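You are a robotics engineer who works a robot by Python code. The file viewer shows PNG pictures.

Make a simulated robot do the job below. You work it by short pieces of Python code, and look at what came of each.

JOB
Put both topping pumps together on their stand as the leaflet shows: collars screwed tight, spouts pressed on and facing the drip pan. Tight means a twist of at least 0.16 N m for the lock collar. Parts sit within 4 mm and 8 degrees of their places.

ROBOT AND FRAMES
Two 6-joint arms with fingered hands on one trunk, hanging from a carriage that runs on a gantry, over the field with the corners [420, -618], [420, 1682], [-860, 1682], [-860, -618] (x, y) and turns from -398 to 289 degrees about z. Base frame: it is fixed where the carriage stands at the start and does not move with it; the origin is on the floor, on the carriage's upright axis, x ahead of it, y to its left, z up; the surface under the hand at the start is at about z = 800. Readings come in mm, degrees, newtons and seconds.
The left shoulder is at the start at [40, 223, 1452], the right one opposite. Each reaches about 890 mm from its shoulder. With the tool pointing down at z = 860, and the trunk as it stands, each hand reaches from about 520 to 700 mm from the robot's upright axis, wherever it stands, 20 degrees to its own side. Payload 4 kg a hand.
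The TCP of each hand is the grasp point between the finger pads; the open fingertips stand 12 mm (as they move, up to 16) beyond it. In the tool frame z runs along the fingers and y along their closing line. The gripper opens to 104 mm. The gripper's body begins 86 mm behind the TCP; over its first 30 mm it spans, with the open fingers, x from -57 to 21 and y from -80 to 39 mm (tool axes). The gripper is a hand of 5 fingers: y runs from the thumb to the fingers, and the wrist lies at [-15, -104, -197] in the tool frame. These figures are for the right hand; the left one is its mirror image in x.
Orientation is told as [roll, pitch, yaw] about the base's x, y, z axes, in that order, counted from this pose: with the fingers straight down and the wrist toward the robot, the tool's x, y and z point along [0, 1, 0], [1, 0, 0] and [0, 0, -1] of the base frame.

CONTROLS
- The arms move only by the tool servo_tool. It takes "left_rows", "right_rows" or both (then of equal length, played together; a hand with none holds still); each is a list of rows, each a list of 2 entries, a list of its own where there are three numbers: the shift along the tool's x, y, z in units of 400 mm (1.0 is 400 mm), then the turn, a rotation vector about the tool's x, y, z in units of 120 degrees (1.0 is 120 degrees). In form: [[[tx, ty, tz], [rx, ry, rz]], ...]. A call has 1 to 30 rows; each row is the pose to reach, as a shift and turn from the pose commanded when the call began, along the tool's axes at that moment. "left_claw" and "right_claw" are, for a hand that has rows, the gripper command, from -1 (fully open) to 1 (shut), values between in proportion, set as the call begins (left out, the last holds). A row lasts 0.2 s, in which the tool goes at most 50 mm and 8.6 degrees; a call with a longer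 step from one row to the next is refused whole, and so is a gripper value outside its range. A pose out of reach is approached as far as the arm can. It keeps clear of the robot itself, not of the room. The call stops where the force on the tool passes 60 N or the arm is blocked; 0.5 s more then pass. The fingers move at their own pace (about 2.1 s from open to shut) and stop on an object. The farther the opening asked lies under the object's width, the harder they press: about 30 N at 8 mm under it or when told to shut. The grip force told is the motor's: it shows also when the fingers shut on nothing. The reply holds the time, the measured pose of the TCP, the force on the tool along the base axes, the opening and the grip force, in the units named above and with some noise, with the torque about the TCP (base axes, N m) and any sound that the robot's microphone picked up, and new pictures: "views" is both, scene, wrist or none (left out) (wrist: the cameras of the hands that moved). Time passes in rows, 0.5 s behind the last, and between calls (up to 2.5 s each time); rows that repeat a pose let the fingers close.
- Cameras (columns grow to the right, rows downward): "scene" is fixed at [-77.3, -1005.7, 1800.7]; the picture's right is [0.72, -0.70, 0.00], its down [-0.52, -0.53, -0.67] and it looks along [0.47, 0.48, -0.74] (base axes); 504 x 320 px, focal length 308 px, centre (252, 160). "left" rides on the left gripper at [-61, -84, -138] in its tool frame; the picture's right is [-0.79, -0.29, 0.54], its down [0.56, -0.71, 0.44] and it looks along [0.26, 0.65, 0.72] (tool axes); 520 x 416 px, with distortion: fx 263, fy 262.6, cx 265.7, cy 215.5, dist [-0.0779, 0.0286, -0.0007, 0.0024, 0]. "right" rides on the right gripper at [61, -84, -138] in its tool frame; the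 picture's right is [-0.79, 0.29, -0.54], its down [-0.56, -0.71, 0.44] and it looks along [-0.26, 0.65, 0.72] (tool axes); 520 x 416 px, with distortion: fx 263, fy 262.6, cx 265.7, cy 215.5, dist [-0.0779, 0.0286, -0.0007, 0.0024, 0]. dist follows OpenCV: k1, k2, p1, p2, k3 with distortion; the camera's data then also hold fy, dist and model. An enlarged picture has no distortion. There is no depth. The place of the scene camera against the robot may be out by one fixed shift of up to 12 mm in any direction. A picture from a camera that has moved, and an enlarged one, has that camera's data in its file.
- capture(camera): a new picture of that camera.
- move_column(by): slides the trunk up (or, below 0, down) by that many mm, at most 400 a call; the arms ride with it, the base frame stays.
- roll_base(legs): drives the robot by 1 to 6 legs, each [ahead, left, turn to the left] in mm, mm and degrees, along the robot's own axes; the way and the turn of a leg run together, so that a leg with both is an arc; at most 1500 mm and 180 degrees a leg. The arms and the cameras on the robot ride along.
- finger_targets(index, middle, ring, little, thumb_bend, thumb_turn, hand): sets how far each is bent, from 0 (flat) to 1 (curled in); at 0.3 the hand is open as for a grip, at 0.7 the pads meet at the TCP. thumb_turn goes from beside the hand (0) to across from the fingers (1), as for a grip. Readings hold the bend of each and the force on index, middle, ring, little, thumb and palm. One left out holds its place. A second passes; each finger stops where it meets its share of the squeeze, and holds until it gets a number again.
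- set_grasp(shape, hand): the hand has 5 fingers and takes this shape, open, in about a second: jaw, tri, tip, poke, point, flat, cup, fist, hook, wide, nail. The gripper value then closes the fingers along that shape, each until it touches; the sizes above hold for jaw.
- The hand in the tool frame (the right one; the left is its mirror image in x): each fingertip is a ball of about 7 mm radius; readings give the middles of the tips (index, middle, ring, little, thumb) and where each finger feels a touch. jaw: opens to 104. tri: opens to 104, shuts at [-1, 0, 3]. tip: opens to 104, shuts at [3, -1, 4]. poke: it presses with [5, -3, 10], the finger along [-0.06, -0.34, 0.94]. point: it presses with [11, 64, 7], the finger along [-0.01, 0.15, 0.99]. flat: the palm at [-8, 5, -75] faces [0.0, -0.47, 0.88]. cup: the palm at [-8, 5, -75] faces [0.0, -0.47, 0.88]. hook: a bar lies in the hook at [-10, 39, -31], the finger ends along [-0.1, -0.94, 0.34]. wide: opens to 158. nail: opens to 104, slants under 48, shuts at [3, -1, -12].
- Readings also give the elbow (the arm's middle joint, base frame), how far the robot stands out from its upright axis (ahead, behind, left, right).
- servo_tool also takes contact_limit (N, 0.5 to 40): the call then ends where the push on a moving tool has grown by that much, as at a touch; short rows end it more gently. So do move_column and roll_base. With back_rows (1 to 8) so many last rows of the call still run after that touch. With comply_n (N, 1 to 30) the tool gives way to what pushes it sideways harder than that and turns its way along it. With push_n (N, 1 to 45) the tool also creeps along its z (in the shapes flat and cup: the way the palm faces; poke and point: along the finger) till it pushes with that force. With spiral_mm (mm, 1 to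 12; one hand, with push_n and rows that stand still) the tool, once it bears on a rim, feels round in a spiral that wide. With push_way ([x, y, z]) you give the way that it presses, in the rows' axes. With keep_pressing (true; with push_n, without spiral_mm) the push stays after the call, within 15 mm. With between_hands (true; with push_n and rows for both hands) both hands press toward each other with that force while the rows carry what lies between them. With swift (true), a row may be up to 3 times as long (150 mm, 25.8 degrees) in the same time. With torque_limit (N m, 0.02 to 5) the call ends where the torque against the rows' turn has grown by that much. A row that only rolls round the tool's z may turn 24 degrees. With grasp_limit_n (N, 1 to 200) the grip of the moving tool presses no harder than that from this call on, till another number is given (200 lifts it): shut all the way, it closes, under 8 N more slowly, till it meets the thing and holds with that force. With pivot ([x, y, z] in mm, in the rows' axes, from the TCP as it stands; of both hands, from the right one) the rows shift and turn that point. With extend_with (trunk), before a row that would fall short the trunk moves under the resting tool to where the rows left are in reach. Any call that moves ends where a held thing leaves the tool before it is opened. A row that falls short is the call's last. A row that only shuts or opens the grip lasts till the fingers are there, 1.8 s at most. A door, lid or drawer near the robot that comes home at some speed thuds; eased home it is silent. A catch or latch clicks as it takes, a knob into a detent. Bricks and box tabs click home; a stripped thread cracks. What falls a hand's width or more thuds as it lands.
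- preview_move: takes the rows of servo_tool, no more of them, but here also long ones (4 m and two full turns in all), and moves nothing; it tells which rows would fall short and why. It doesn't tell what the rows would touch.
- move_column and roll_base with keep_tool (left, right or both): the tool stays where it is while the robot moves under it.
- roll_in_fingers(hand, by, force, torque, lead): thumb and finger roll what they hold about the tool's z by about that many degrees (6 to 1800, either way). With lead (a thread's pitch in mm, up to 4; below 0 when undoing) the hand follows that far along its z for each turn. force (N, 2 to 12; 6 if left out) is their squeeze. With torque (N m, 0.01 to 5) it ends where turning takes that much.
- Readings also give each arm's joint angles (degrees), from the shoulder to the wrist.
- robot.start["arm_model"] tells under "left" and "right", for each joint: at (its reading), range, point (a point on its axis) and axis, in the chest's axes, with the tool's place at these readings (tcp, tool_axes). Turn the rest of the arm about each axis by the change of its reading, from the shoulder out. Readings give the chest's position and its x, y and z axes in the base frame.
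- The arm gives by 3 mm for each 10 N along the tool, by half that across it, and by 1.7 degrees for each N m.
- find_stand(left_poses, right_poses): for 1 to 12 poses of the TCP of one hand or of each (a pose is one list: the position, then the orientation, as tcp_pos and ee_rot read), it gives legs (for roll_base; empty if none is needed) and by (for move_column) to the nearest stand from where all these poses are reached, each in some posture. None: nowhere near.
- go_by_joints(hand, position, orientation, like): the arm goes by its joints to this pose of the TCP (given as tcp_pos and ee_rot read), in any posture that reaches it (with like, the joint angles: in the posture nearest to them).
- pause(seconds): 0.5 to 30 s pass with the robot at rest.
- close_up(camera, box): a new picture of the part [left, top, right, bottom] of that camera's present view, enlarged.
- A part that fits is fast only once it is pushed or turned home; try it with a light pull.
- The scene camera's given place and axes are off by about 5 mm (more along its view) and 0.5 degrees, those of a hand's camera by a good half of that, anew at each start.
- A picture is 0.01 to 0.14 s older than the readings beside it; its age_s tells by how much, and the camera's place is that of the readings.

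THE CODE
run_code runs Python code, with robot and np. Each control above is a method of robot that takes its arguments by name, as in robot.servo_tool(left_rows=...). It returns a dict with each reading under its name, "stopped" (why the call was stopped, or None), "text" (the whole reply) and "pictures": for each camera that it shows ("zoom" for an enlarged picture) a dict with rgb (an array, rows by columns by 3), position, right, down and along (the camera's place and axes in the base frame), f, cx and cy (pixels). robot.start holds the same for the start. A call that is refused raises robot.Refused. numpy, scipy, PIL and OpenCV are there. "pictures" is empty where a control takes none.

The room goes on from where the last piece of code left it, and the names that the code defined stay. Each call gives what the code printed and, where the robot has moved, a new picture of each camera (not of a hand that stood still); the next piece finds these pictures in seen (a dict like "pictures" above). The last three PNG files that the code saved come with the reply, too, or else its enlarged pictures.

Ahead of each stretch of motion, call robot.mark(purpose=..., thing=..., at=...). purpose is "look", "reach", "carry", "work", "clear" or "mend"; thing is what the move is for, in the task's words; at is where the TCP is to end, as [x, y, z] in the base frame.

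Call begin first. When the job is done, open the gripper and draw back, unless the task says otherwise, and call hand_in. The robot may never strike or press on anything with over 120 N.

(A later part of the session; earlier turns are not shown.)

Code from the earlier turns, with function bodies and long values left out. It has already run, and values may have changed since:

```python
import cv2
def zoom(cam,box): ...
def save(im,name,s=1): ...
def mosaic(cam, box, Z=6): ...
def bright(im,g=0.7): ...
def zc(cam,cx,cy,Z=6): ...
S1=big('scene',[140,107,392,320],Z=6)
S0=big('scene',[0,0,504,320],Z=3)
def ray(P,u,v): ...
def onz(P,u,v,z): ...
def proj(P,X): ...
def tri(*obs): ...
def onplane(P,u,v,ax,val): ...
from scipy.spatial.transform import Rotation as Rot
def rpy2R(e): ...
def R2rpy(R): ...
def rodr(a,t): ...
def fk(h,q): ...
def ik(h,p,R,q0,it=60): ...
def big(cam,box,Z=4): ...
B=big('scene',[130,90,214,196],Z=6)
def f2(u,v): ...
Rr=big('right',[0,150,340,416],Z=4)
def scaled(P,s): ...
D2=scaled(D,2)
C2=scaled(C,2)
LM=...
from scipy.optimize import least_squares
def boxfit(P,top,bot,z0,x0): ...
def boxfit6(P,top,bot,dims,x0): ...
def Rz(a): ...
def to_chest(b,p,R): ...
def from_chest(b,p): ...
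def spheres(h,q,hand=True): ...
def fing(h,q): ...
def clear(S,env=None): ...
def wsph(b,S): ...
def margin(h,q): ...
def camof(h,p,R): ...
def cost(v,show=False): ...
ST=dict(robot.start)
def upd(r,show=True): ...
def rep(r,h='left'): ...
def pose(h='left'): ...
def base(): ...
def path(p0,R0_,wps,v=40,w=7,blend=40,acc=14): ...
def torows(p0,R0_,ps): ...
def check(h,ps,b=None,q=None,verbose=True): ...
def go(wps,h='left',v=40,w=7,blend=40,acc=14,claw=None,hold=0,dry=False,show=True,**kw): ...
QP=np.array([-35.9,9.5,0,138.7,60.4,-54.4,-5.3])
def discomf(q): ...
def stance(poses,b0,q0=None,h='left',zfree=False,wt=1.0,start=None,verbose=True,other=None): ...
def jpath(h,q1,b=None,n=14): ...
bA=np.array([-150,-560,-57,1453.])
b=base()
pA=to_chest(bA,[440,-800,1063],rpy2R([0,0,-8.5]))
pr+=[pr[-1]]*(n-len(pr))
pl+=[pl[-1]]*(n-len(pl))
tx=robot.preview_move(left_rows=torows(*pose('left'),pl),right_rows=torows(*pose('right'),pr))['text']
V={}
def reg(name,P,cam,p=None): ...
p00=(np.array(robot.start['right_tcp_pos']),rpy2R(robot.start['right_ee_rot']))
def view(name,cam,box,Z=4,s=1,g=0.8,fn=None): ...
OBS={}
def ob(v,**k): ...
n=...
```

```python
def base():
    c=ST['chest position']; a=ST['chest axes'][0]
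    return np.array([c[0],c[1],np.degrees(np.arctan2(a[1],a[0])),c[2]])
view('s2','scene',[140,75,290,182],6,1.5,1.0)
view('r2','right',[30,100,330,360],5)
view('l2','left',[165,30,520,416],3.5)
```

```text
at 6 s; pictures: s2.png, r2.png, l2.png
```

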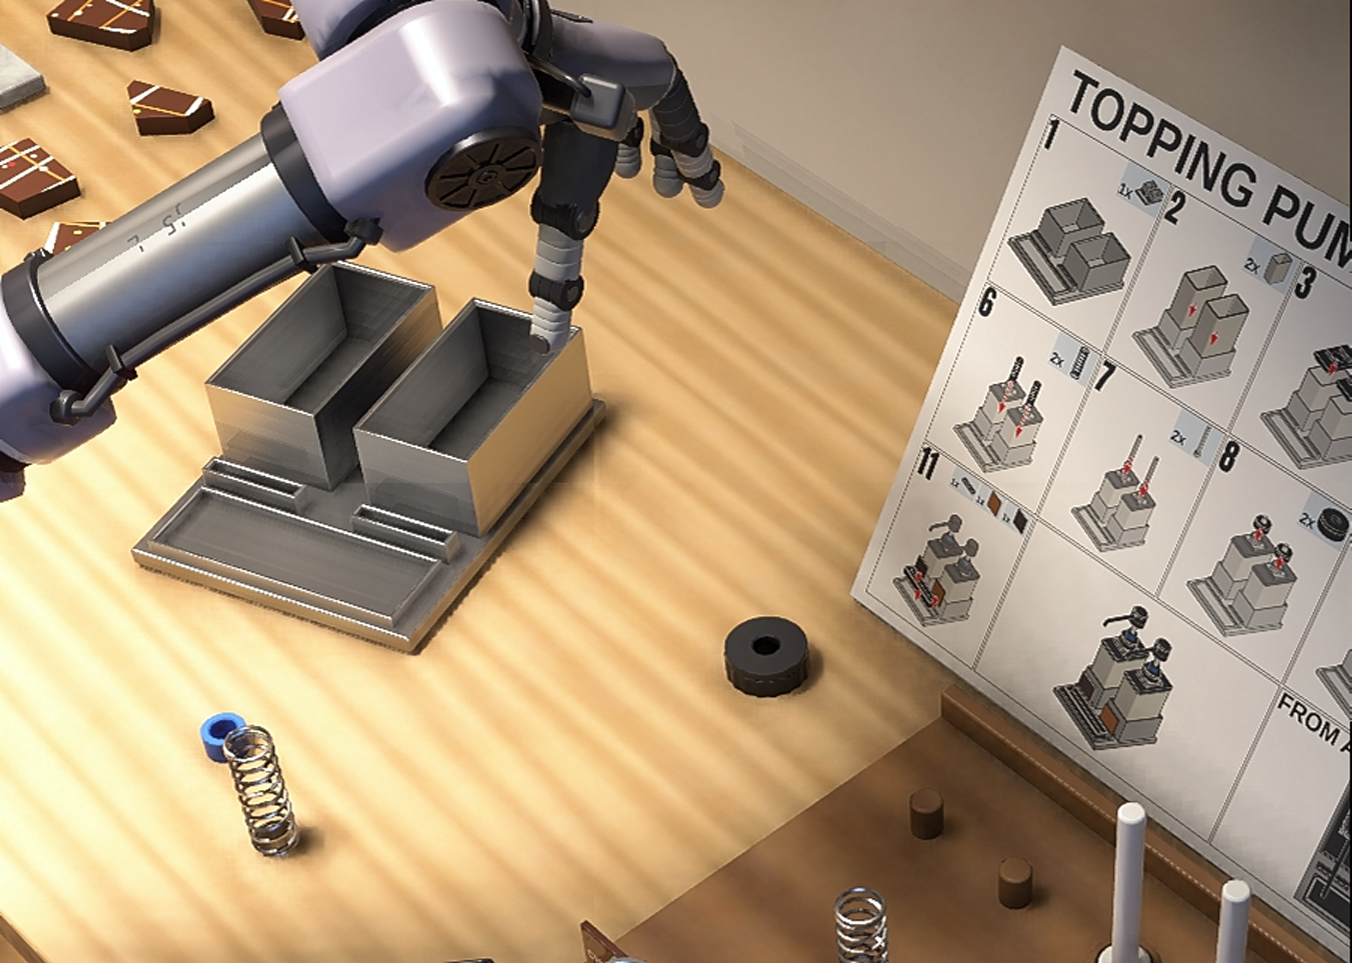

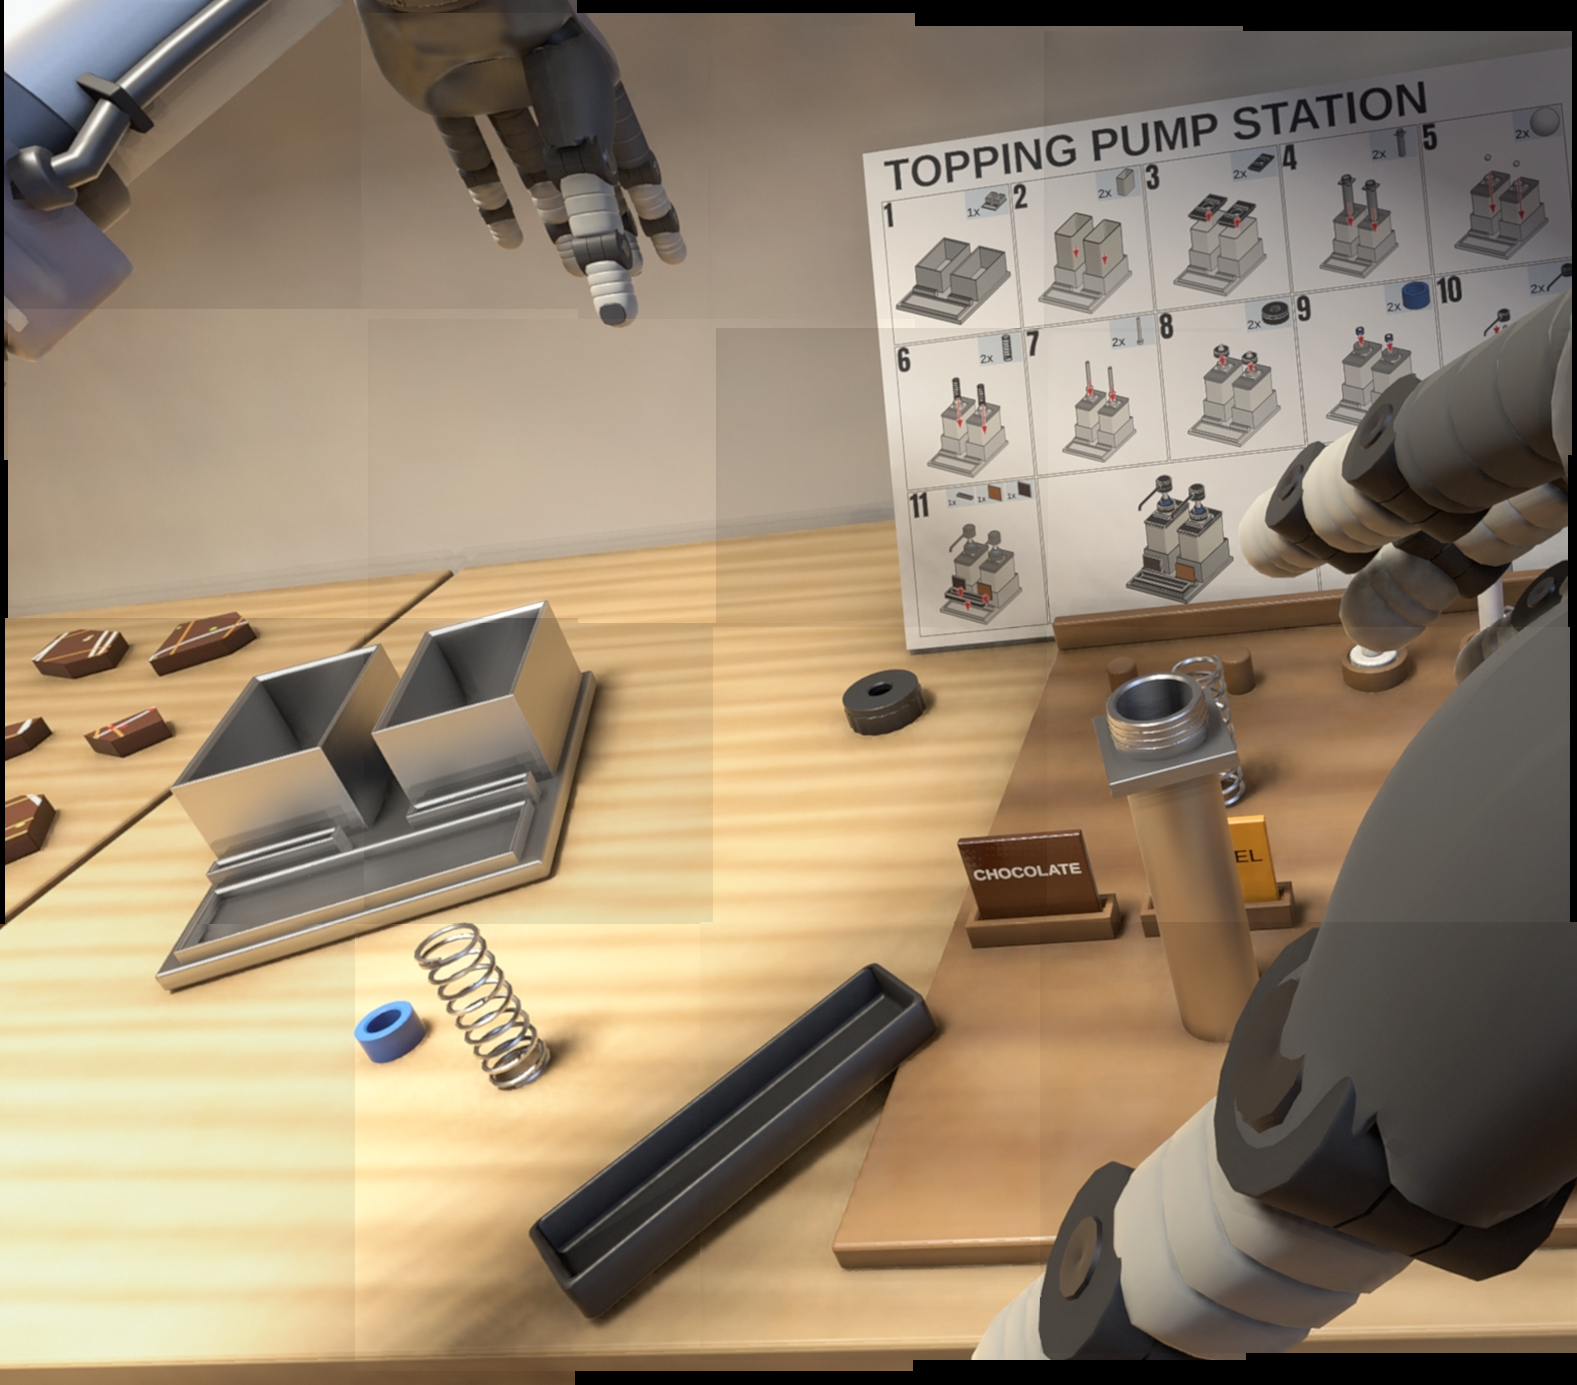

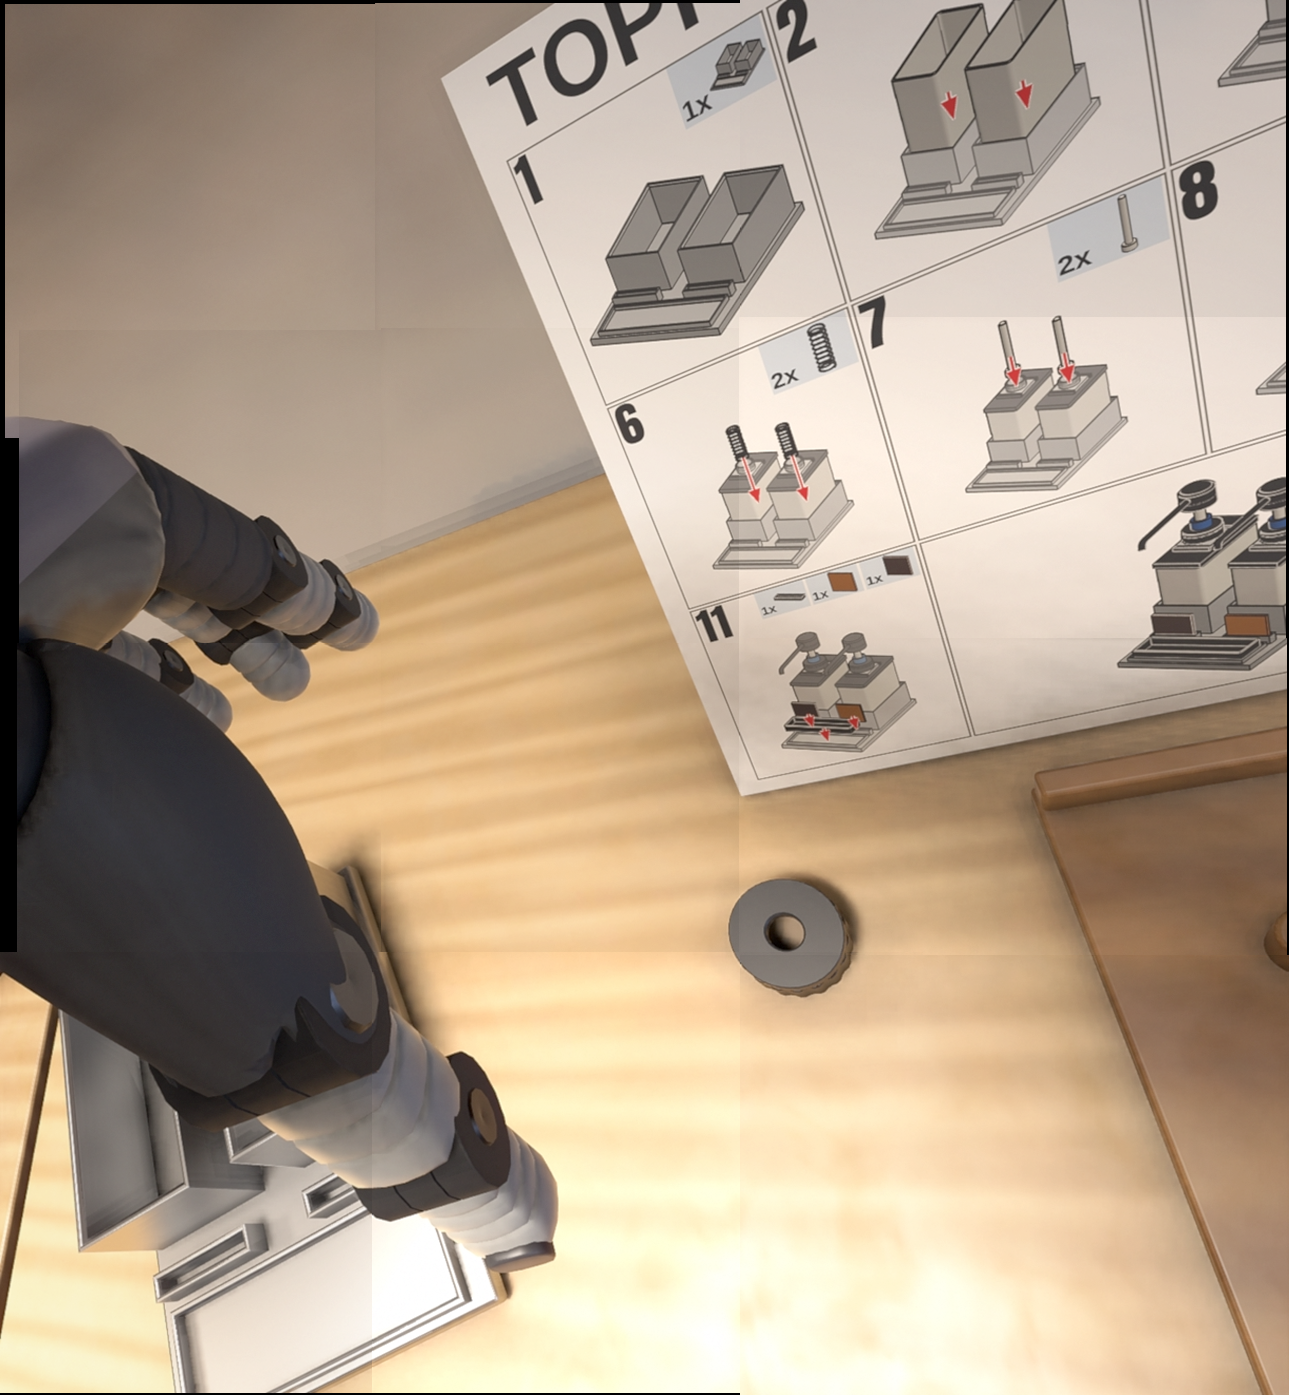

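```python
print({n:V[n]['rgb'].shape for n in V})
ob('s2',wLfl=(205,383),wLfr=(315,415),wRfl=(354,427),wRfr=(469,461),wLbr=(435,283),wRbl=(474,297),leafTL=(1062,44),leafBL=(851,595),lf1=(1050,114),lf2=(867,592),leafl=(974,667),lf3=(1097,354),lf4=(1035,519),lf5=(1171,189),collar=(766,645),pFL=(131,551),pFR=(412,641),ringL=(224,726),springL=(250,745),p1=(1131,813),p2=(1236,892))
ob('r2',wLfl=(172,790),wLfr=(318,749),wRfl=(373,733),wRfr=(513,695),wLbr=(381,644),wLbl=(259,676),wRbl=(426,632),wRbr=(547,602),leafTL=(863,153),leafBL=(907,649),lf1=(882,201),lf2=(919,635),lf3=(1024,329),lf4=(1037,476),lf5=(1011,184),collar=(880,689),pFL=(156,977),pFR=(544,863),ringL=(384,1021),springL=(447,945),g1=(210,631),barA=(1156,700),railtop=(1055,624),railbot=(1058,649))
ob('l2',wLfl=(79,1251),wLfr=(189,1187),leafTL=(441,78),leafBL=(742,795),lf1=(506,159),lf2=(758,779),leafl=(972,736),lf3=(849,303),lf4=(917,541),lf5=(766,9),collar=(784,931),railtop=(1039,793))
ob('Rr',leafBL=(308,35),lf2=(338,33))
ob('D2',barA=(160,537))
def legto(b1,b0=None):
    b0=base() if b0 is None else b0
    th=b1[2]-b0[2]; d=(Rz(b0[2]).T@np.r_[np.array(b1[:2])-b0[:2],0])[:2]; t=np.radians(th)
    if abs(t)<1e-4: return [float(d[0]),float(d[1]),0.0]
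    A=np.array([[np.sin(t),-(1-np.cos(t))],[1-np.cos(t),np.sin(t)]])/t
    v=np.linalg.solve(A,d); return [float(v[0]),float(v[1]),float(th)]
def legpath(leg,b0,n=16):
    out=[]
    for s in np.linspace(0,1,n):
        t=np.radians(leg[2])*s
        A=np.eye(2) if abs(t)<1e-5 else np.array([[np.sin(t),-(1-np.cos(t))],[1-np.cos(t),np.sin(t)]])/t
        d=Rz(b0[2])[:2,:2]@A@np.array(leg[:2])*s
        out.append(np.array([b0[0]+d[0],b0[1]+d[1],b0[2]+leg[2]*s,b0[3]]))
    return out
def drive(b1,dry=False,show=True,**kw):
    b0=base(); leg=legto(b1); bs=legpath(leg,b0)
    S={h:np.r_[spheres(h,ST[h+'_joint angles']),fing(h,ST[h+'_joint angles'])] for h in ['left','right']}
    cl={h:min(clear(wsph(b,S[h])) for b in bs) for h in S}
    tc=to_chest(b0,*pose())[0]
    print('leg',np.array(leg),cl,'ymin %.0f'%min(b[1] for b in bs),'tcp max x %.0f'%max(from_chest(b,tc)[0] for b in bs),'end',from_chest(bs[-1],tc))
    if dry: return
    if min(c[0] for c in cl.values())<15: raise Exception('unsafe drive')
    return upd(robot.roll_base(legs=[leg],**kw),show)
bA=np.array([-150,-560,-57,1453.])
drive(bA); print(base())
```

```text
{'Rr': (1133, 1436, 3), 'D2': (1272, 1008, 3), 'C2': (1272, 1008, 3), 'S1': (1280, 1512, 3), 'S0': (960, 1512, 3), 's1': (1035, 1486, 3), 'r1': (1048, 1436, 3), 'l1': (1190, 1125, 3), 'B2': (1272, 1008, 3), 's2': (963, 1352, 3), 'r2': (1385, 1577, 3), 'l2': (1395, 1289, 3)}
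leg [ 200.2 -238.5  -29.4] {'left': (89.0, 'leaf3', 19), 'right': (72.0, 'side', 23)} ymin -560 tcp max x 514 end [ 441.9 -799.5 1062. ]
t 8.1 stop: None
  left [442.2, -800.7, 1062.1] [0.1, -0.2, -8.5] F [-0.5, -0.3, -0.6] T [0.01, 0.0, -0.01] w 103.8 g 0.0 ff [0.0, 0.0, 0.1, 0.1, 0.0, 0.0]
[-148.2 -559.2  -57.1 1451.6]
at 8 s; pictures: scene, right, left
```

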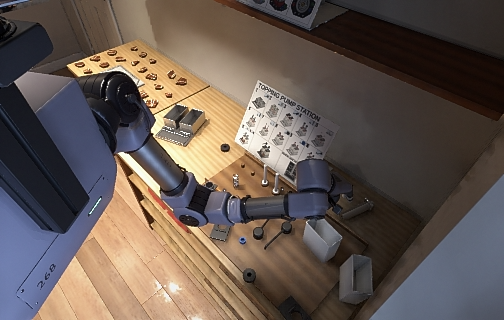

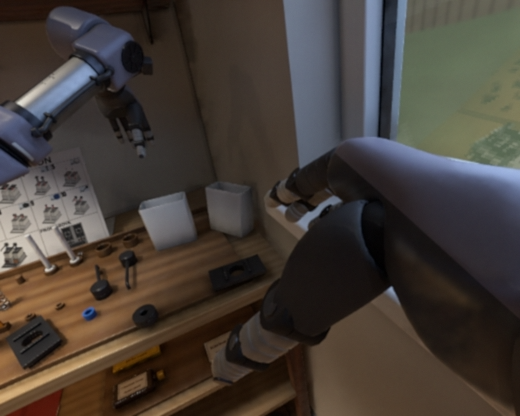

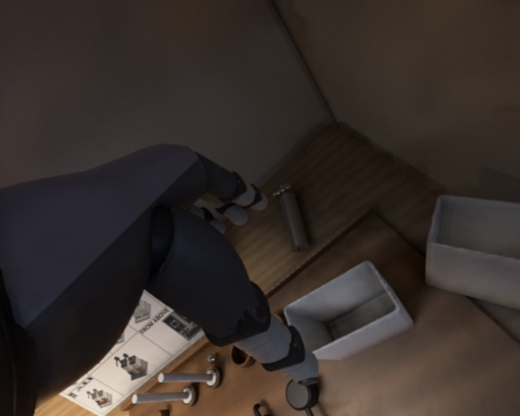

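```python
view('l3','left',[100,170,520,416],3.5,g=0.6)
view('r3','right',[0,140,330,380],4.5,g=0.65)
view('s3','scene',[140,85,224,160],6,2,1.0)
```

```text
at 8 s; pictures: l3.png, r3.png, s3.png
```

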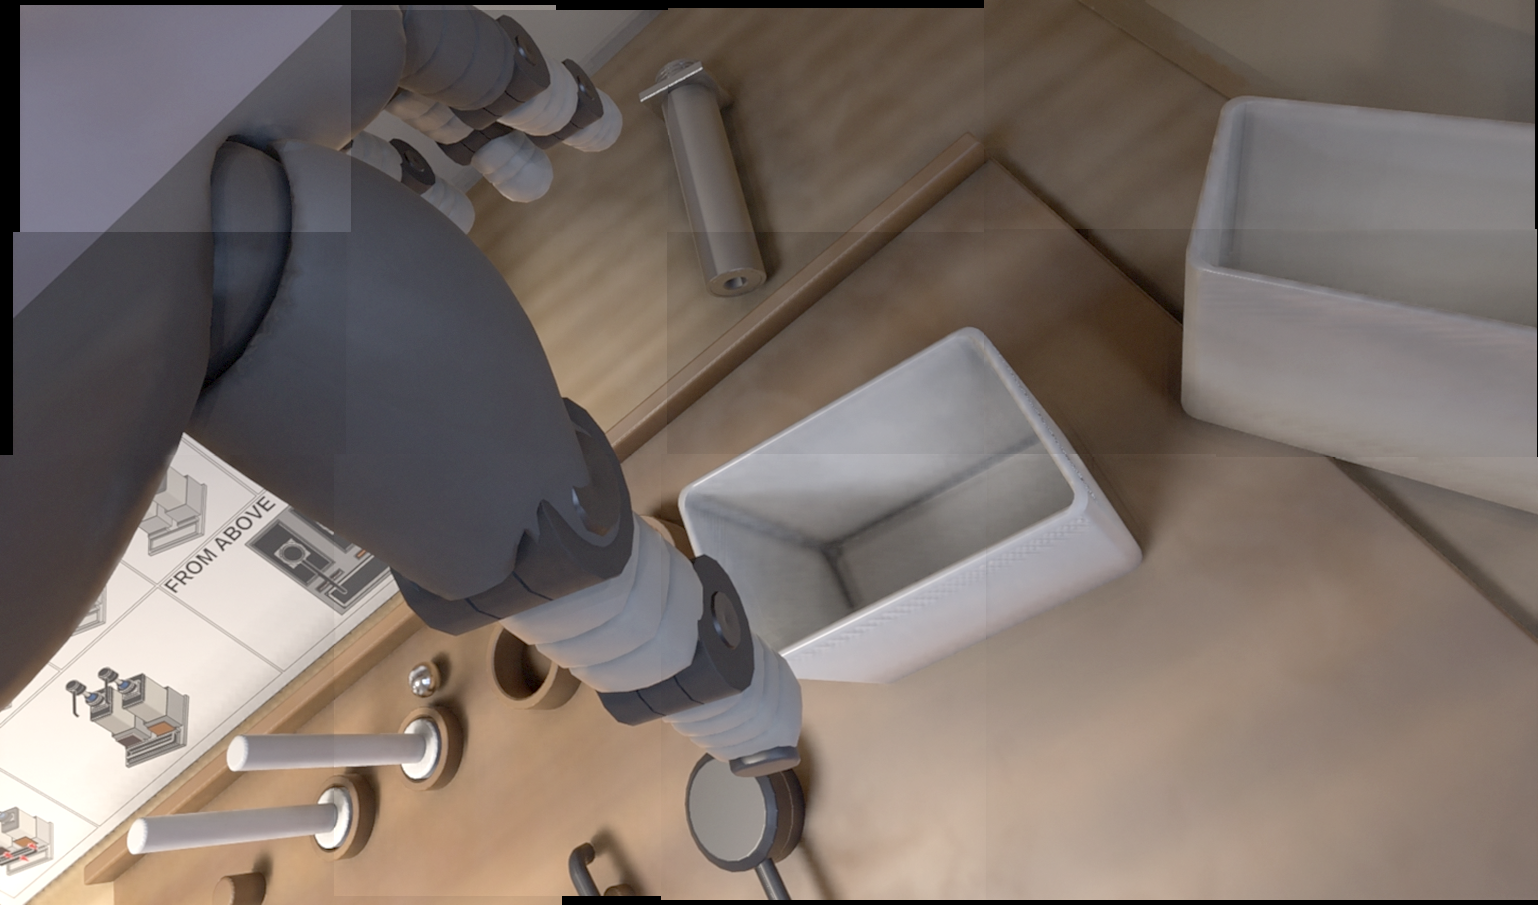

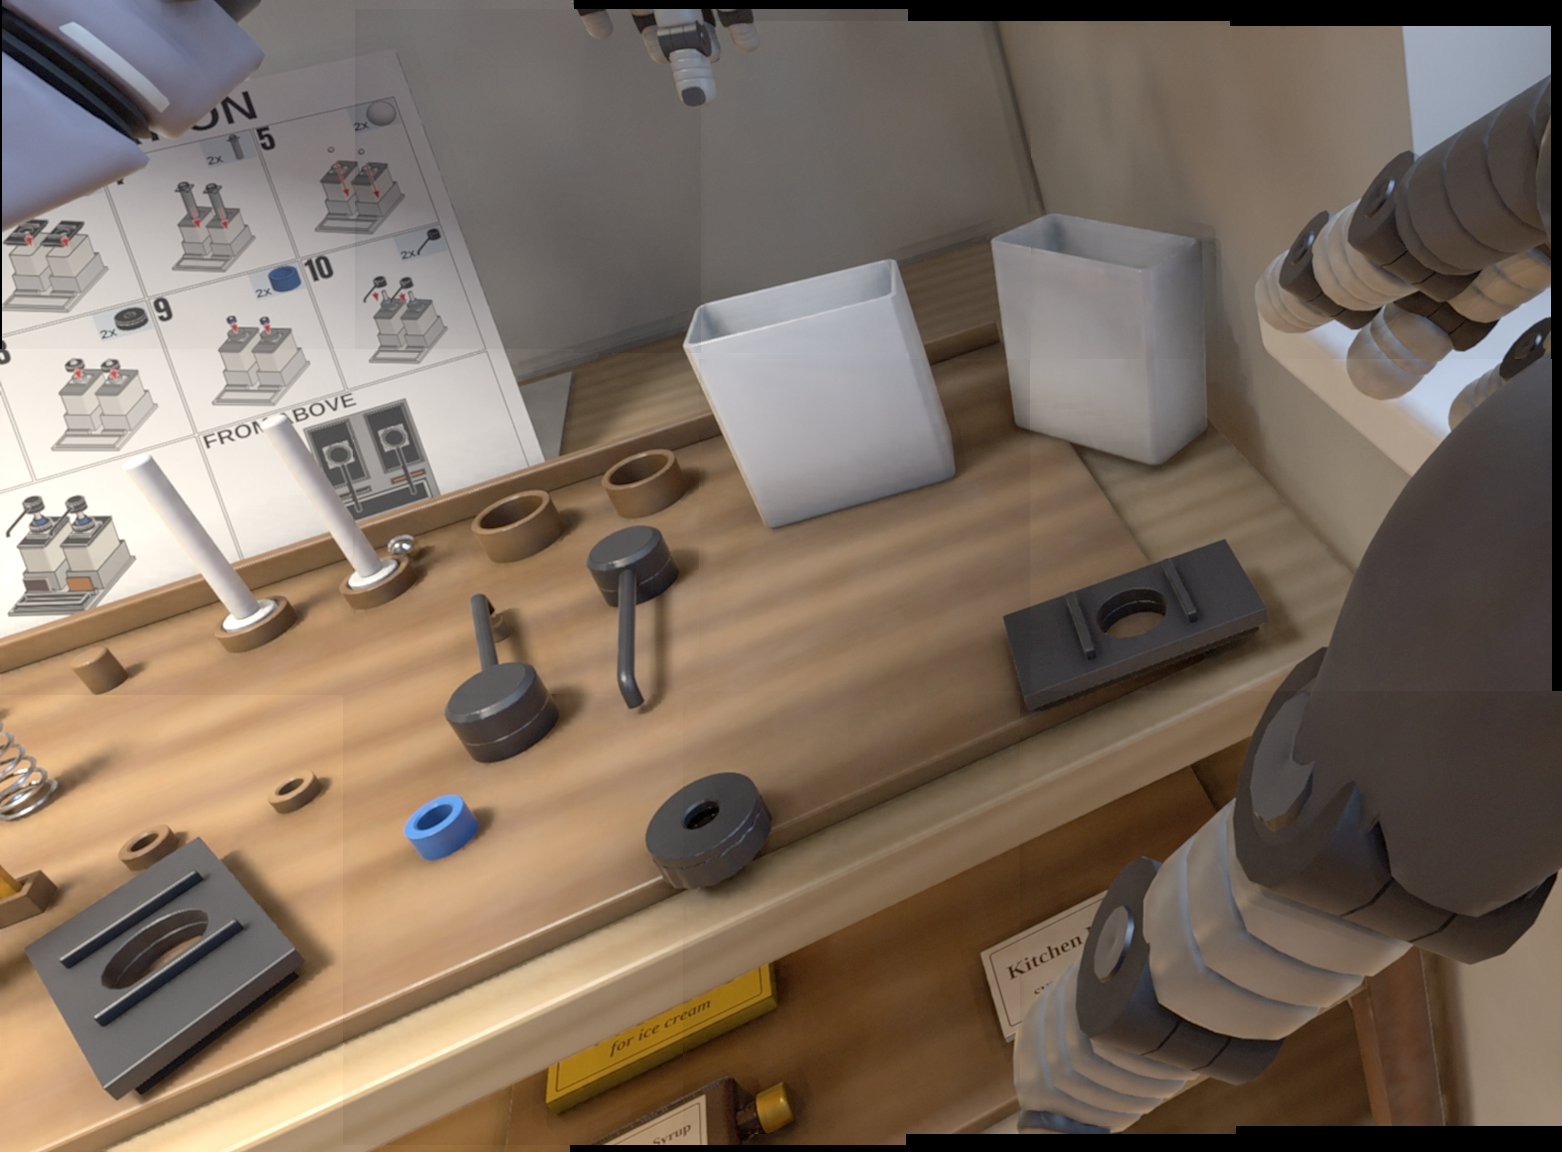

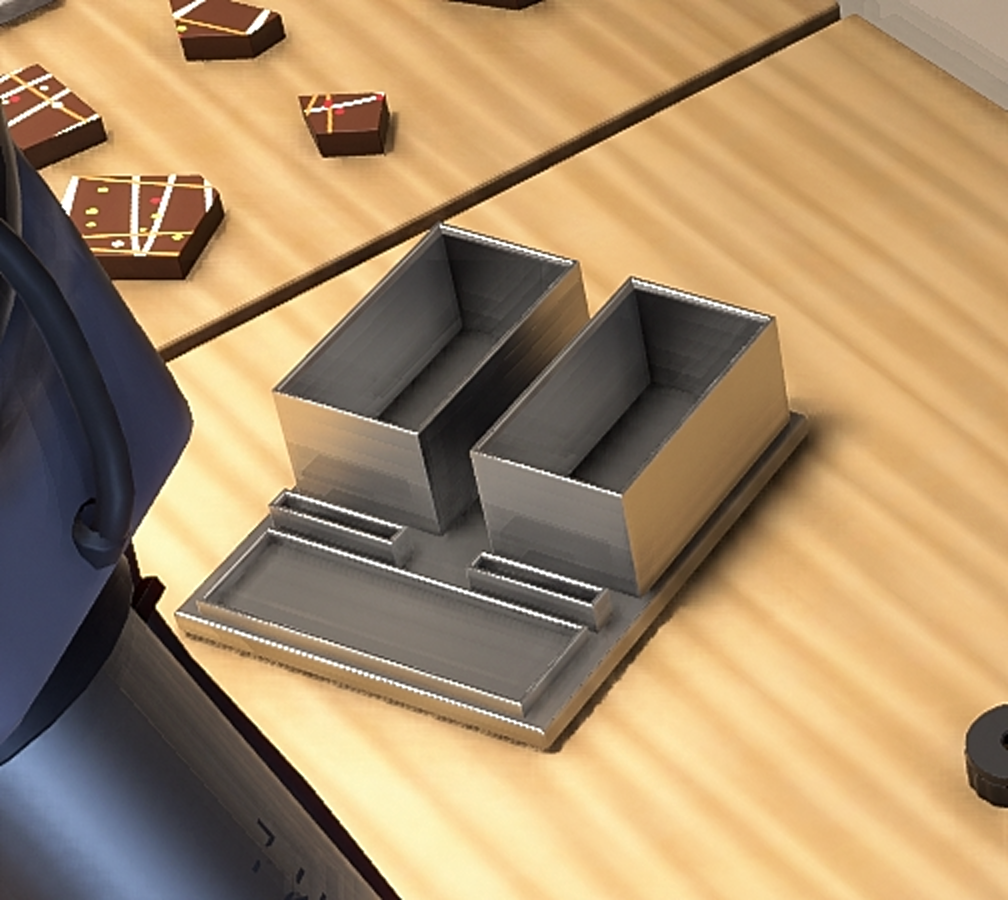

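```python
ob('s3',wLfl=(272,391),wLfr=(419,433),wRfl=(470,453),wRfr=(623,494),wLbl=(439,222),wLbr=(579,261),wRbl=(631,277),wRbr=(776,317),pFL=(174,614),pFR=(546,733))
ob('l3',p1=(137,835),p2=(238,753),ball2=(423,679),sp2=(728,809),leaf2=(283,670),leafl=(97,826),barBb=(736,282),lf6=(159,586))
ob('r3',p1=(137,464),p2=(277,425),ball2=(401,547),sp2=(625,550),sp1=(491,692),collar2=(702,814),ringR=(435,814),ring1=(147,843),ring2=(293,786),peg2=(90,659),leafTR=(397,50),lf6=(195,437),lAa=(197,838),lAb=(302,958),lAc=(112,1091),lAd=(25,946),lBa=(1003,617),lBb=(1225,540),lBc=(1266,613),lBd=(1027,701))
ob('D2',sp1=(749,1090),ringR=(560,1195),ring2=(570,914),lAa=(461,897),lAb=(352,1208),lAc=(163,1166),lAd=(283,856))
OBS['lAa']['D2']=(461,897); OBS['lAb']['D2']=(352,1208)
ob('S1',ball2=(852,492),sp2=(881,712),collar2=(655,1007),leafTR=(1203,117),barBb=(1210,664),lf6=(851,268),lBa=(905,1131),lBd=(826,1203))
ob('Rr',ball2=(997,586),sp2=(1179,1037),lf6=(969,219))
CAL={c:np.zeros(6) for c in ['scene','left','right']}
def corr(P,cal=None,d=None):
    c=(cal or CAL)[P['cam']].copy()
    if d is not None: c=c+d
    M=np.array([P['right'],P['down'],P['along']],float).T
    U,_,Vt=np.linalg.svd(M); M=U@Vt
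    Q=dict(P); Q['position']=np.array(P['position'])+M@c[:3]
    M=M@Rot.from_rotvec(np.radians(c[3:])).as_matrix()
    Q['right'],Q['down'],Q['along']=M.T
    return Q
def grp(v):
    P=V[v]; return 'scene' if P['cam']=='scene' else P['cam']+str(np.round(np.array(P['position'])/3))
PT={}; DV={}
def BA(verbose=True,extra=None):
    names=[n for n in OBS if len({grp(v) for v in OBS[n]})>=2]
    gs=sorted({grp(v) for n in names for v in OBS[n]}-{'scene'})
    X0=np.array([tri(*[(corr(V[v]),*uv) for v,uv in OBS[n].items()])[0] for n in names])
    vs=sorted({v for n in names for v in OBS[n]})
    idx={v:[(i,OBS[n][v]) for i,n in enumerate(names) if v in OBS[n]] for v in vs}
    def un(x):
        cal=dict(scene=x[:6],left=x[6:12],right=x[12:18]); dv={g:x[18+6*i:24+6*i] for i,g in enumerate(gs)}; return cal,dv,x[18+6*len(gs):].reshape(-1,3)
    def res(x,det=False):
        cal,dv,X=un(x); out=[];D={}
        for v in vs:
            Q=corr(V[v],cal,dv.get(grp(v))); ii=[i for i,_ in idx[v]]
            e=np.atleast_2d(proj(Q,X[ii]))-np.array([uv for _,uv in idx[v]])
            out.append(e.ravel()/1.5)
            if det:
                for i,ee in zip(ii,e): D[(names[i],v)]=ee
        if det: return D
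        out+=[cal['scene']/[9,9,9,.5,.5,.5],cal['left']/[3,3,3,.3,.3,.3],cal['right']/[3,3,3,.3,.3,.3]]+[dv[g]/[.5,.5,.5,.06,.06,.06] for g in gs]
        if extra: out.append(extra(dict(zip(names,X))))
        return np.concatenate(out)
    x0=np.r_[CAL['scene'],CAL['left'],CAL['right'],np.zeros(6*len(gs)),X0.ravel()]
    r=least_squares(res,x0,loss='soft_l1',x_scale='jac')
    cal,dv,X=un(r.x); CAL.update({k:v.copy() for k,v in cal.items()}); DV.update(dv); PT.update(dict(zip(names,X)))
    sd=np.sqrt(np.diag(np.linalg.inv(r.jac.T@r.jac)))
    if verbose:
        for i,k in enumerate(['scene','left','right']): print(k,np.round(cal[k],2).tolist(),'sd',np.round(sd[6*i:6*i+6],2).tolist())
        D=res(r.x,True); print('rms',np.sqrt(np.mean([e@e for e in D.values()])),{k:np.round(e,0).tolist() for k,e in D.items() if np.hypot(*e)>4})
    return names
names=BA()
for n in names: print(n,PT[n],end='; ')
print({g:np.round(DV[g],2).tolist() for g in DV})
```

```text
scene [-4.96, -6.86, 8.63, 0.57, 0.1, 0.02] sd [2.84, 2.94, 2.37, 0.12, 0.1, 0.08]
left [0.95, 1.37, -0.98, -0.04, -0.23, 0.06] sd [1.68, 2.26, 1.45, 0.18, 0.15, 0.11]
right [-1.27, 0.69, 1.71, 0.03, -0.34, -0.05] sd [1.63, 1.69, 1.47, 0.12, 0.11, 0.08]
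rms 4.637767313871597 {('g3', 'r1'): [3.0, 4.0], ('g6', 'r1'): [-5.0, -0.0], ('g9', 'r1'): [1.0, -4.0], ('g2', 's1'): [61.0, -2.0], ('g3', 's1'): [-2.0, -4.0], ('g9', 's1'): [10.0, 5.0]}
g1 [708.3 374.3 815.7]; g2 [740.3 428.6 769. ]; g3 [559.5 427.8 819.8]; g4 [468.2 346.4 815.9]; g5 [456.5 335.6 816.3]; g6 [451.3 327.5 816.3]; g7 [481.  323.4 815.5]; g8 [452.2 307.8 815.9]; g9 [486.6 415.7 820.2]; g11 [575.3 323.  819.9]; slab [539.7 502.2 815. ]; wLfl [418.6 115.9 865.8]; wLfr [444.   52.9 866.8]; wLbl [527.8 158.5 867.1]; wLbr [555.  100.3 865.3]; wRfl [452.7  30.3 866.6]; wRbl [564.3  76.9 865.4]; ringL [304.6 -55.8 815.3]; slab2 [348.6 509.8 811.1]; wRbr [591.5  16.5 864. ]; wRfr [480.9 -29.7 865. ]; collar [ 531.9 -199.1  817.9]; peg1 [ 508.8 -342.1  833. ]; peg2 [ 509.5 -401.6  832. ]; railtop [ 565.  -293.   827.8]; railbot [ 564.  -293.9  813.2]; p1 [ 509.3 -471.6  926.9]; p2 [ 509.6 -531.4  925.9]; spring [ 417.5 -399.5  880.3]; ball [ 367.3 -386.7  820.7]; ring1 [ 339.5 -471.6  820.3]; leafl [ 597.9 -280.9  813.2]; leaf2 [ 599.1 -441.6  811.9]; cardh [ 328.1 -437.   823.8]; leafTL [ 744.2 -192.  1065.9]; leafBL [ 594.2 -192.5  806.6]; lf1 [ 727.5 -201.5 1040.4]; lf2 [ 597.7 -201.4  813.2]; lf3 [ 682.8 -280.9  965.8]; lf4 [ 641.  -281.   888.2]; lf5 [ 727.2 -281.5 1039.3]; pFL [342.1  87.8 814.1]; pFR [409.2 -64.8 810.5]; springL [ 286.7 -123.5  869.1]; barA [ 286.6 -411.8  950.2]; ball2 [ 536.9 -540.6  822.2]; sp2 [ 414.4 -671.2  837.7]; barBb [ 609.9 -779.2  800.4]; lf6 [ 641.4 -441.3  887.7]; sp1 [ 328.7 -615.3  837.6]; collar2 [ 199.4 -702.3  831.1]; ringR [ 269.2 -597.5  828.6]; ring2 [ 339.1 -527.2  821.5]; leafTR [ 748.1 -612.  1064.9]; lAa [ 315.9 -502.   828.7]; lAb [ 225.6 -555.6  821.4]; lAc [ 193.3 -509.3  826.8]; lAd [ 285.6 -454.2  831. ]; lBa [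 247.5 -836.2  827.7]; lBd [ 194.3 -831.2  822.3]; {'left[ 116. -283.  400.]': [0.1, -0.09, 0.13, 0.01, 0.01, -0.03], 'left[146. -86. 400.]': [0.09, 0.12, -0.23, 0.01, 0.01, 0.06], 'left[171.  87. 400.]': [-0.17, 0.01, 0.06, -0.02, -0.04, -0.01], 'right[ -20. -167.  390.]': [-0.1, 0.16, 0.06, -0.02, -0.04, -0.01], 'right[ -68. -271.  390.]': [-0.21, -0.07, -0.27, 0.01, -0.07, 0.01], 'right[ 118. -132.  411.]': [0.15, 0.01, 0.27, 0.0, 0.03, -0.01], 'right[ 61. -61. 390.]': [0.12, -0.08, -0.02, 0.01, 0.06, 0.01]}
at 8 s; pictures: none, as the robot has not moved
```

```python
del OBS['g2']['s1']; del OBS['g9']['s1']
def extra(X):
    w=[X[n][2] for n in ['wLfl','wLfr','wLbl','wLbr','wRfl','wRfr','wRbl','wRbr']]
    o=list((np.array(w)-np.mean(w))/0.15)
    o+=[(X['pFL'][2]-X['pFR'][2])/0.2,(X['peg1'][2]-X['peg2'][2])/0.2,(X['p1'][2]-X['p2'][2])/0.3,(X['leafTL'][2]-X['leafTR'][2])/0.3,(X['lf2'][2]-X['leaf2'][2])/0.3,(X['ring1'][2]-X['ring2'][2])/0.2,(X['ball'][2]-X['ball2'][2])/0.2]
    l=[X[n][2] for n in ['lAa','lAb','lAc','lAd']]; o+=list((np.array(l)-np.mean(l))/0.3)
    return np.array(o)
names=BA(extra=extra)
for n in names: print(n,PT[n],end='; ')
print()
def cv(v): return corr(V[v],None,DV.get(grp(v)))
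def T3(**k): return tri(*[(cv(v),*uv) for v,uv in k.items()])
def Z(v,u,w,z): return onz(cv(v),u,w,z)
def fitm(fn,x0,obs,prior=None):
    # fn(x)->dict of 3D points; obs: list of (view,name,(u,v))
    C={v:cv(v) for v,_,_ in obs}
    def res(x):
        X=fn(x); o=[]
        for v,n,uv in obs:
            o.append((proj(C[v],X[n])-np.array(uv))*np.linalg.norm(X[n]-C[v]['position'])/C[v]['f'])
        if prior: o.append(np.atleast_1d(prior(x)))
        return np.concatenate(o)
    r=least_squares(res,np.array(x0,float),loss='soft_l1'); print('fit',np.round(r.x,2).tolist(),'res mm',np.round(r.fun,1).tolist()); return r.x
def standpts(x):
    cx,cy,th,L,W,Pi,z=x; f=lambda a,b:np.array([cx,cy,z])+Rz(th)@np.array([a,b,0]); o={}
    for s,k in [(1,'wL'),(-1,'wR')]:
        for a,m in [(-1,'f'),(1,'b')]:
            for b,n in [(1,'l'),(-1,'r')]: o[k+m+n]=f(a*L/2,s*Pi/2+b*W/2)
    return o
SX=fitm(standpts,[505,65,22,118,67,90,865],[(v,n,uv) for n in OBS if n[:2] in('wL','wR') for v,uv in OBS[n].items()])
def draw(v,polys,fn=None,crop=None,s=1,g=0.7,col=(255,0,0),pts=None):
    P=cv(v); im=bright(P['rgb'],g)
    if s!=1: im=cv2.resize(im,None,fx=s,fy=s,interpolation=cv2.INTER_CUBIC)
    im=np.ascontiguousarray(im)
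    for pl in polys:
        uv=(np.atleast_2d(proj(P,pl))+0.5)*s-0.5
        cv2.polylines(im,[np.round(uv*16).astype(np.int32)],False,col,1,cv2.LINE_AA,4)
    if crop: im=im[int(crop[1]*s):int(crop[3]*s),int(crop[0]*s):int(crop[2]*s)]
    if fn: save(im,fn)
    return im
def rrect(L,W,r,z=0):
    o=[]
    for (a,b),t0 in [((1,1),0),((-1,1),90),((-1,-1),180),((1,-1),270)]:
        for t in np.radians(np.linspace(t0,t0+90,5)): o.append([a*(L/2-r)+r*np.cos(t),b*(W/2-r)+r*np.sin(t),z])
    return np.array(o+o[:1])
def circ(r,z=0,n=40): t=np.linspace(0,2*np.pi,n+1); return np.stack([r*np.cos(t),r*np.sin(t),0*t+z],1)
def xf(p,R,X): return np.asarray(X)@R.T+p
def jarpts(x,dims):
    L,W,H=dims; R=Rot.from_euler('xyz',x[3:6],degrees=True).as_matrix(); o={}
    for a,m in [(1,'p'),(-1,'m')]:
        for b,n in [(1,'p'),(-1,'m')]:
            o['t'+m+n]=x[:3]+R@np.array([a*(L/2-1.2),b*(W/2-1.2),H]); o['b'+m+n]=x[:3]+R@np.array([a*(L/2-1.2),b*(W/2-1.2),0])
    return o
JA=fitm(lambda x:jarpts(np.r_[x[:3],0,0,x[3]],x[4:7]),[440,-795,813,82,110,56,122],[('C2','tpp',(76,167)),('C2','tpm',(218,71)),('C2','tmm',(510,358)),('C2','tmp',(358,470)),('C2','bpp',(29,388)),('C2','bmp',(283,665)),
 ('l3','tpm',(679,494)),('l3','tmm',(970,326)),('l3','tmp',(1085,508)),('l3','bmp',(1142,560)),('r3','tpp',(685,345)),('r3','tpm',(698,306)),('r3','tmm',(894,259)),('r3','tmp',(893,296)),('r3','bpp',(768,527)),('r3','bmp',(954,477))])
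JB=fitm(lambda x:jarpts(x,JA[4:7]),[410,-945,808,6,-4,34],[('C2','tpp',(638,550)),('C2','tpm',(853,601)),('C2','tmm',(874,1047)),('C2','tmp',(638,992)),('C2','bpp',(479,710)),('C2','bmp',(473,1108)),('C2','bmm',(672,1159)),
 ('l3','tpp',(1197,266)),('l3','tpm',(1230,99)),('l3','bpp',(1185,412)),('r3','tpp',(992,241)),('r3','tpm',(1051,214)),('r3','tmm',(1200,237)),('r3','tmp',(1141,269)),('r3','bpp',(1016,425)),('r3','bmp',(1155,464)),('r3','bmm',(1207,426))])
def jarpoly(x,d):
    R=Rot.from_euler('xyz',x[3:6],degrees=True).as_matrix(); return [xf(x[:3],R,rrect(d[0],d[1],4,z)) for z in (0,d[2])]
pl=jarpoly(np.r_[JA[:3],0,0,JA[3]],JA[4:7])+jarpoly(JB,JA[4:7])
draw('l3',pl,'a.png',(650,50,1538,750)); draw('r3',pl,'b.png',(650,180,1400,600),1.5); draw('C2',pl,'c.png')
```

```text
scene [-4.02, -7.89, 9.25, 0.5, 0.06, 0.05] sd [2.81, 2.91, 2.39, 0.12, 0.1, 0.08]
left [1.13, 1.88, -0.62, 0.01, -0.18, 0.06] sd [1.68, 2.36, 1.41, 0.18, 0.15, 0.11]
right [-1.57, 0.93, 1.73, 0.01, -0.29, -0.1] sd [1.64, 1.67, 1.47, 0.11, 0.11, 0.08]
rms 1.6661020417791508 {('g3', 'r1'): [3.0, 4.0], ('g6', 'r1'): [-5.0, -0.0], ('lAb', 'r3'): [-2.0, -9.0], ('lAd', 'r3'): [1.0, 5.0], ('g3', 's1'): [-2.0, -4.0]}
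g1 [709.1 374.3 814.1]; g3 [560.  428.1 818.2]; g4 [468.4 346.5 814.5]; g5 [456.6 335.7 814.9]; g6 [451.4 327.6 814.9]; g7 [481.2 323.5 814.2]; g8 [452.3 307.9 814.6]; g9 [487.1 416.9 814.8]; g11 [575.6 323.  818.4]; slab [540.2 502.9 813. ]; wLfl [418.8 115.9 864.8]; wLfr [444.7  53.9 864.8]; wLbl [528.8 159.9 864.8]; wLbr [554.7  99.5 864.8]; wRfl [453.3  31.  864.8]; wRbl [564.   76.2 864.8]; ringL [304.5 -56.  814.5]; slab2 [349.4 513.  807.8]; wRbr [590.1  14.3 864.8]; wRfr [480.5 -30.7 864.8]; collar [ 531.8 -199.3  817. ]; peg1 [ 509.  -342.2  831.8]; peg2 [ 509.2 -402.1  831.7]; railtop [ 565.  -293.3  827.1]; railbot [ 563.8 -294.3  812.6]; p1 [ 509.5 -471.7  926. ]; p2 [ 509.3 -531.9  925.9]; spring [ 417.3 -399.9  880. ]; ball [ 366.9 -387.4  821.4]; ring1 [ 339.3 -472.1  820.3]; leafl [ 597.9 -281.2  812.3]; leaf2 [ 598.7 -442.2  811.8]; cardh [ 327.9 -437.4  823.8]; leafTL [ 744.7 -192.1 1064.9]; leafBL [ 594.2 -192.7  805.7]; lf1 [ 727.6 -201.7 1039.5]; lf2 [ 598.  -201.5  811.8]; lf3 [ 682.8 -281.2  965. ]; lf4 [ 640.9 -281.3  887.4]; lf5 [ 727.2 -281.7 1038.5]; pFL [343.2  89.9 811.3]; pFR [408.2 -66.5 811.2]; springL [ 286.9 -123.3  868.1]; barA [ 287.  -411.8  949.5]; ball2 [ 536.9 -541.   821.4]; sp2 [ 414.2 -671.6  837.7]; barBb [ 609.6 -779.4  800. ]; lf6 [ 641.4 -441.6  887.1]; sp1 [ 328.8 -615.5  837.2]; collar2 [ 199.5 -702.5  830.8]; ringR [ 269.2 -597.7  828.2]; ring2 [ 339.5 -527.2  820.4]; leafTR [ 747.3 -612.4 1064.9]; lAa [ 316.7 -501.8  827.1]; lAb [ 223.6 -558.5  826.9]; lAc [ 193.1 -509.8  827. ]; lAd [ 287.2 -452.4  827.1]; lBa [ 247.6 -836.4  827.4]; lBd [ 194.5 -831.4  822. ]; 
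fit [504.33, 65.08, 22.38, 119.27, 67.12, 91.78, 864.7] res mm [-0.0, 0.3, -0.1, -0.3, 0.4, 0.2, -0.1, -0.8, 0.1, -0.2, 0.7, 0.1, -0.8, 0.1, 0.1, 0.4, -0.5, 0.6, 1.4, -0.5, -0.6, -0.7, -0.3, 0.9, -1.0, -0.2, -0.5, -0.8, -0.1, -1.2, -3.8, 0.7, 0.3, 0.1, 0.8, -0.3, 0.4, 0.2, 0.9, -0.9, -0.1, 1.9, -0.2, -0.1, 0.0, 0.4, 0.4, 0.1, 0.8, -0.8, 0.3, 0.8, 0.1, 0.4, 0.9, -0.6, 0.2, -0.6, -0.1, -0.3, -0.1, 0.3, 0.1, 0.0, 0.1, -0.1, -0.7, 0.1, -0.1, -1.0, -0.3, 0.3, -0.7, -0.3, -1.2, 0.8, 0.1, 0.3, -0.5, 1.1]
fit [440.35, -795.09, 815.45, 80.91, 108.38, 55.65, 117.42] res mm [0.1, 0.6, 1.0, 0.3, -1.1, -0.1, 0.1, -0.8, -1.4, -1.8, -1.1, 0.7, -0.4, -0.2, 0.5, 0.1, -0.4, -2.8, 1.3, -0.1, 0.5, 0.6, 1.1, 0.2, -1.1, -0.0, -0.0, -1.0, -0.8, 0.8, 0.1, -0.8]
fit [405.92, -939.76, 811.17, 7.25, -4.29, 34.65] res mm [-0.6, 0.6, -1.6, 0.1, -2.0, -0.9, 0.3, -0.5, -0.5, -1.2, -1.0, 0.9, 0.7, 0.2, -2.1, -2.3, 0.2, -0.9, -0.1, -0.1, -0.1, -0.5, 0.6, 0.3, 0.0, 1.4, 2.2, 0.0, -0.7, -0.7, 2.1, 0.1, 1.1, -0.5]
at 8 s; pictures: a.png, b.png, c.png
```

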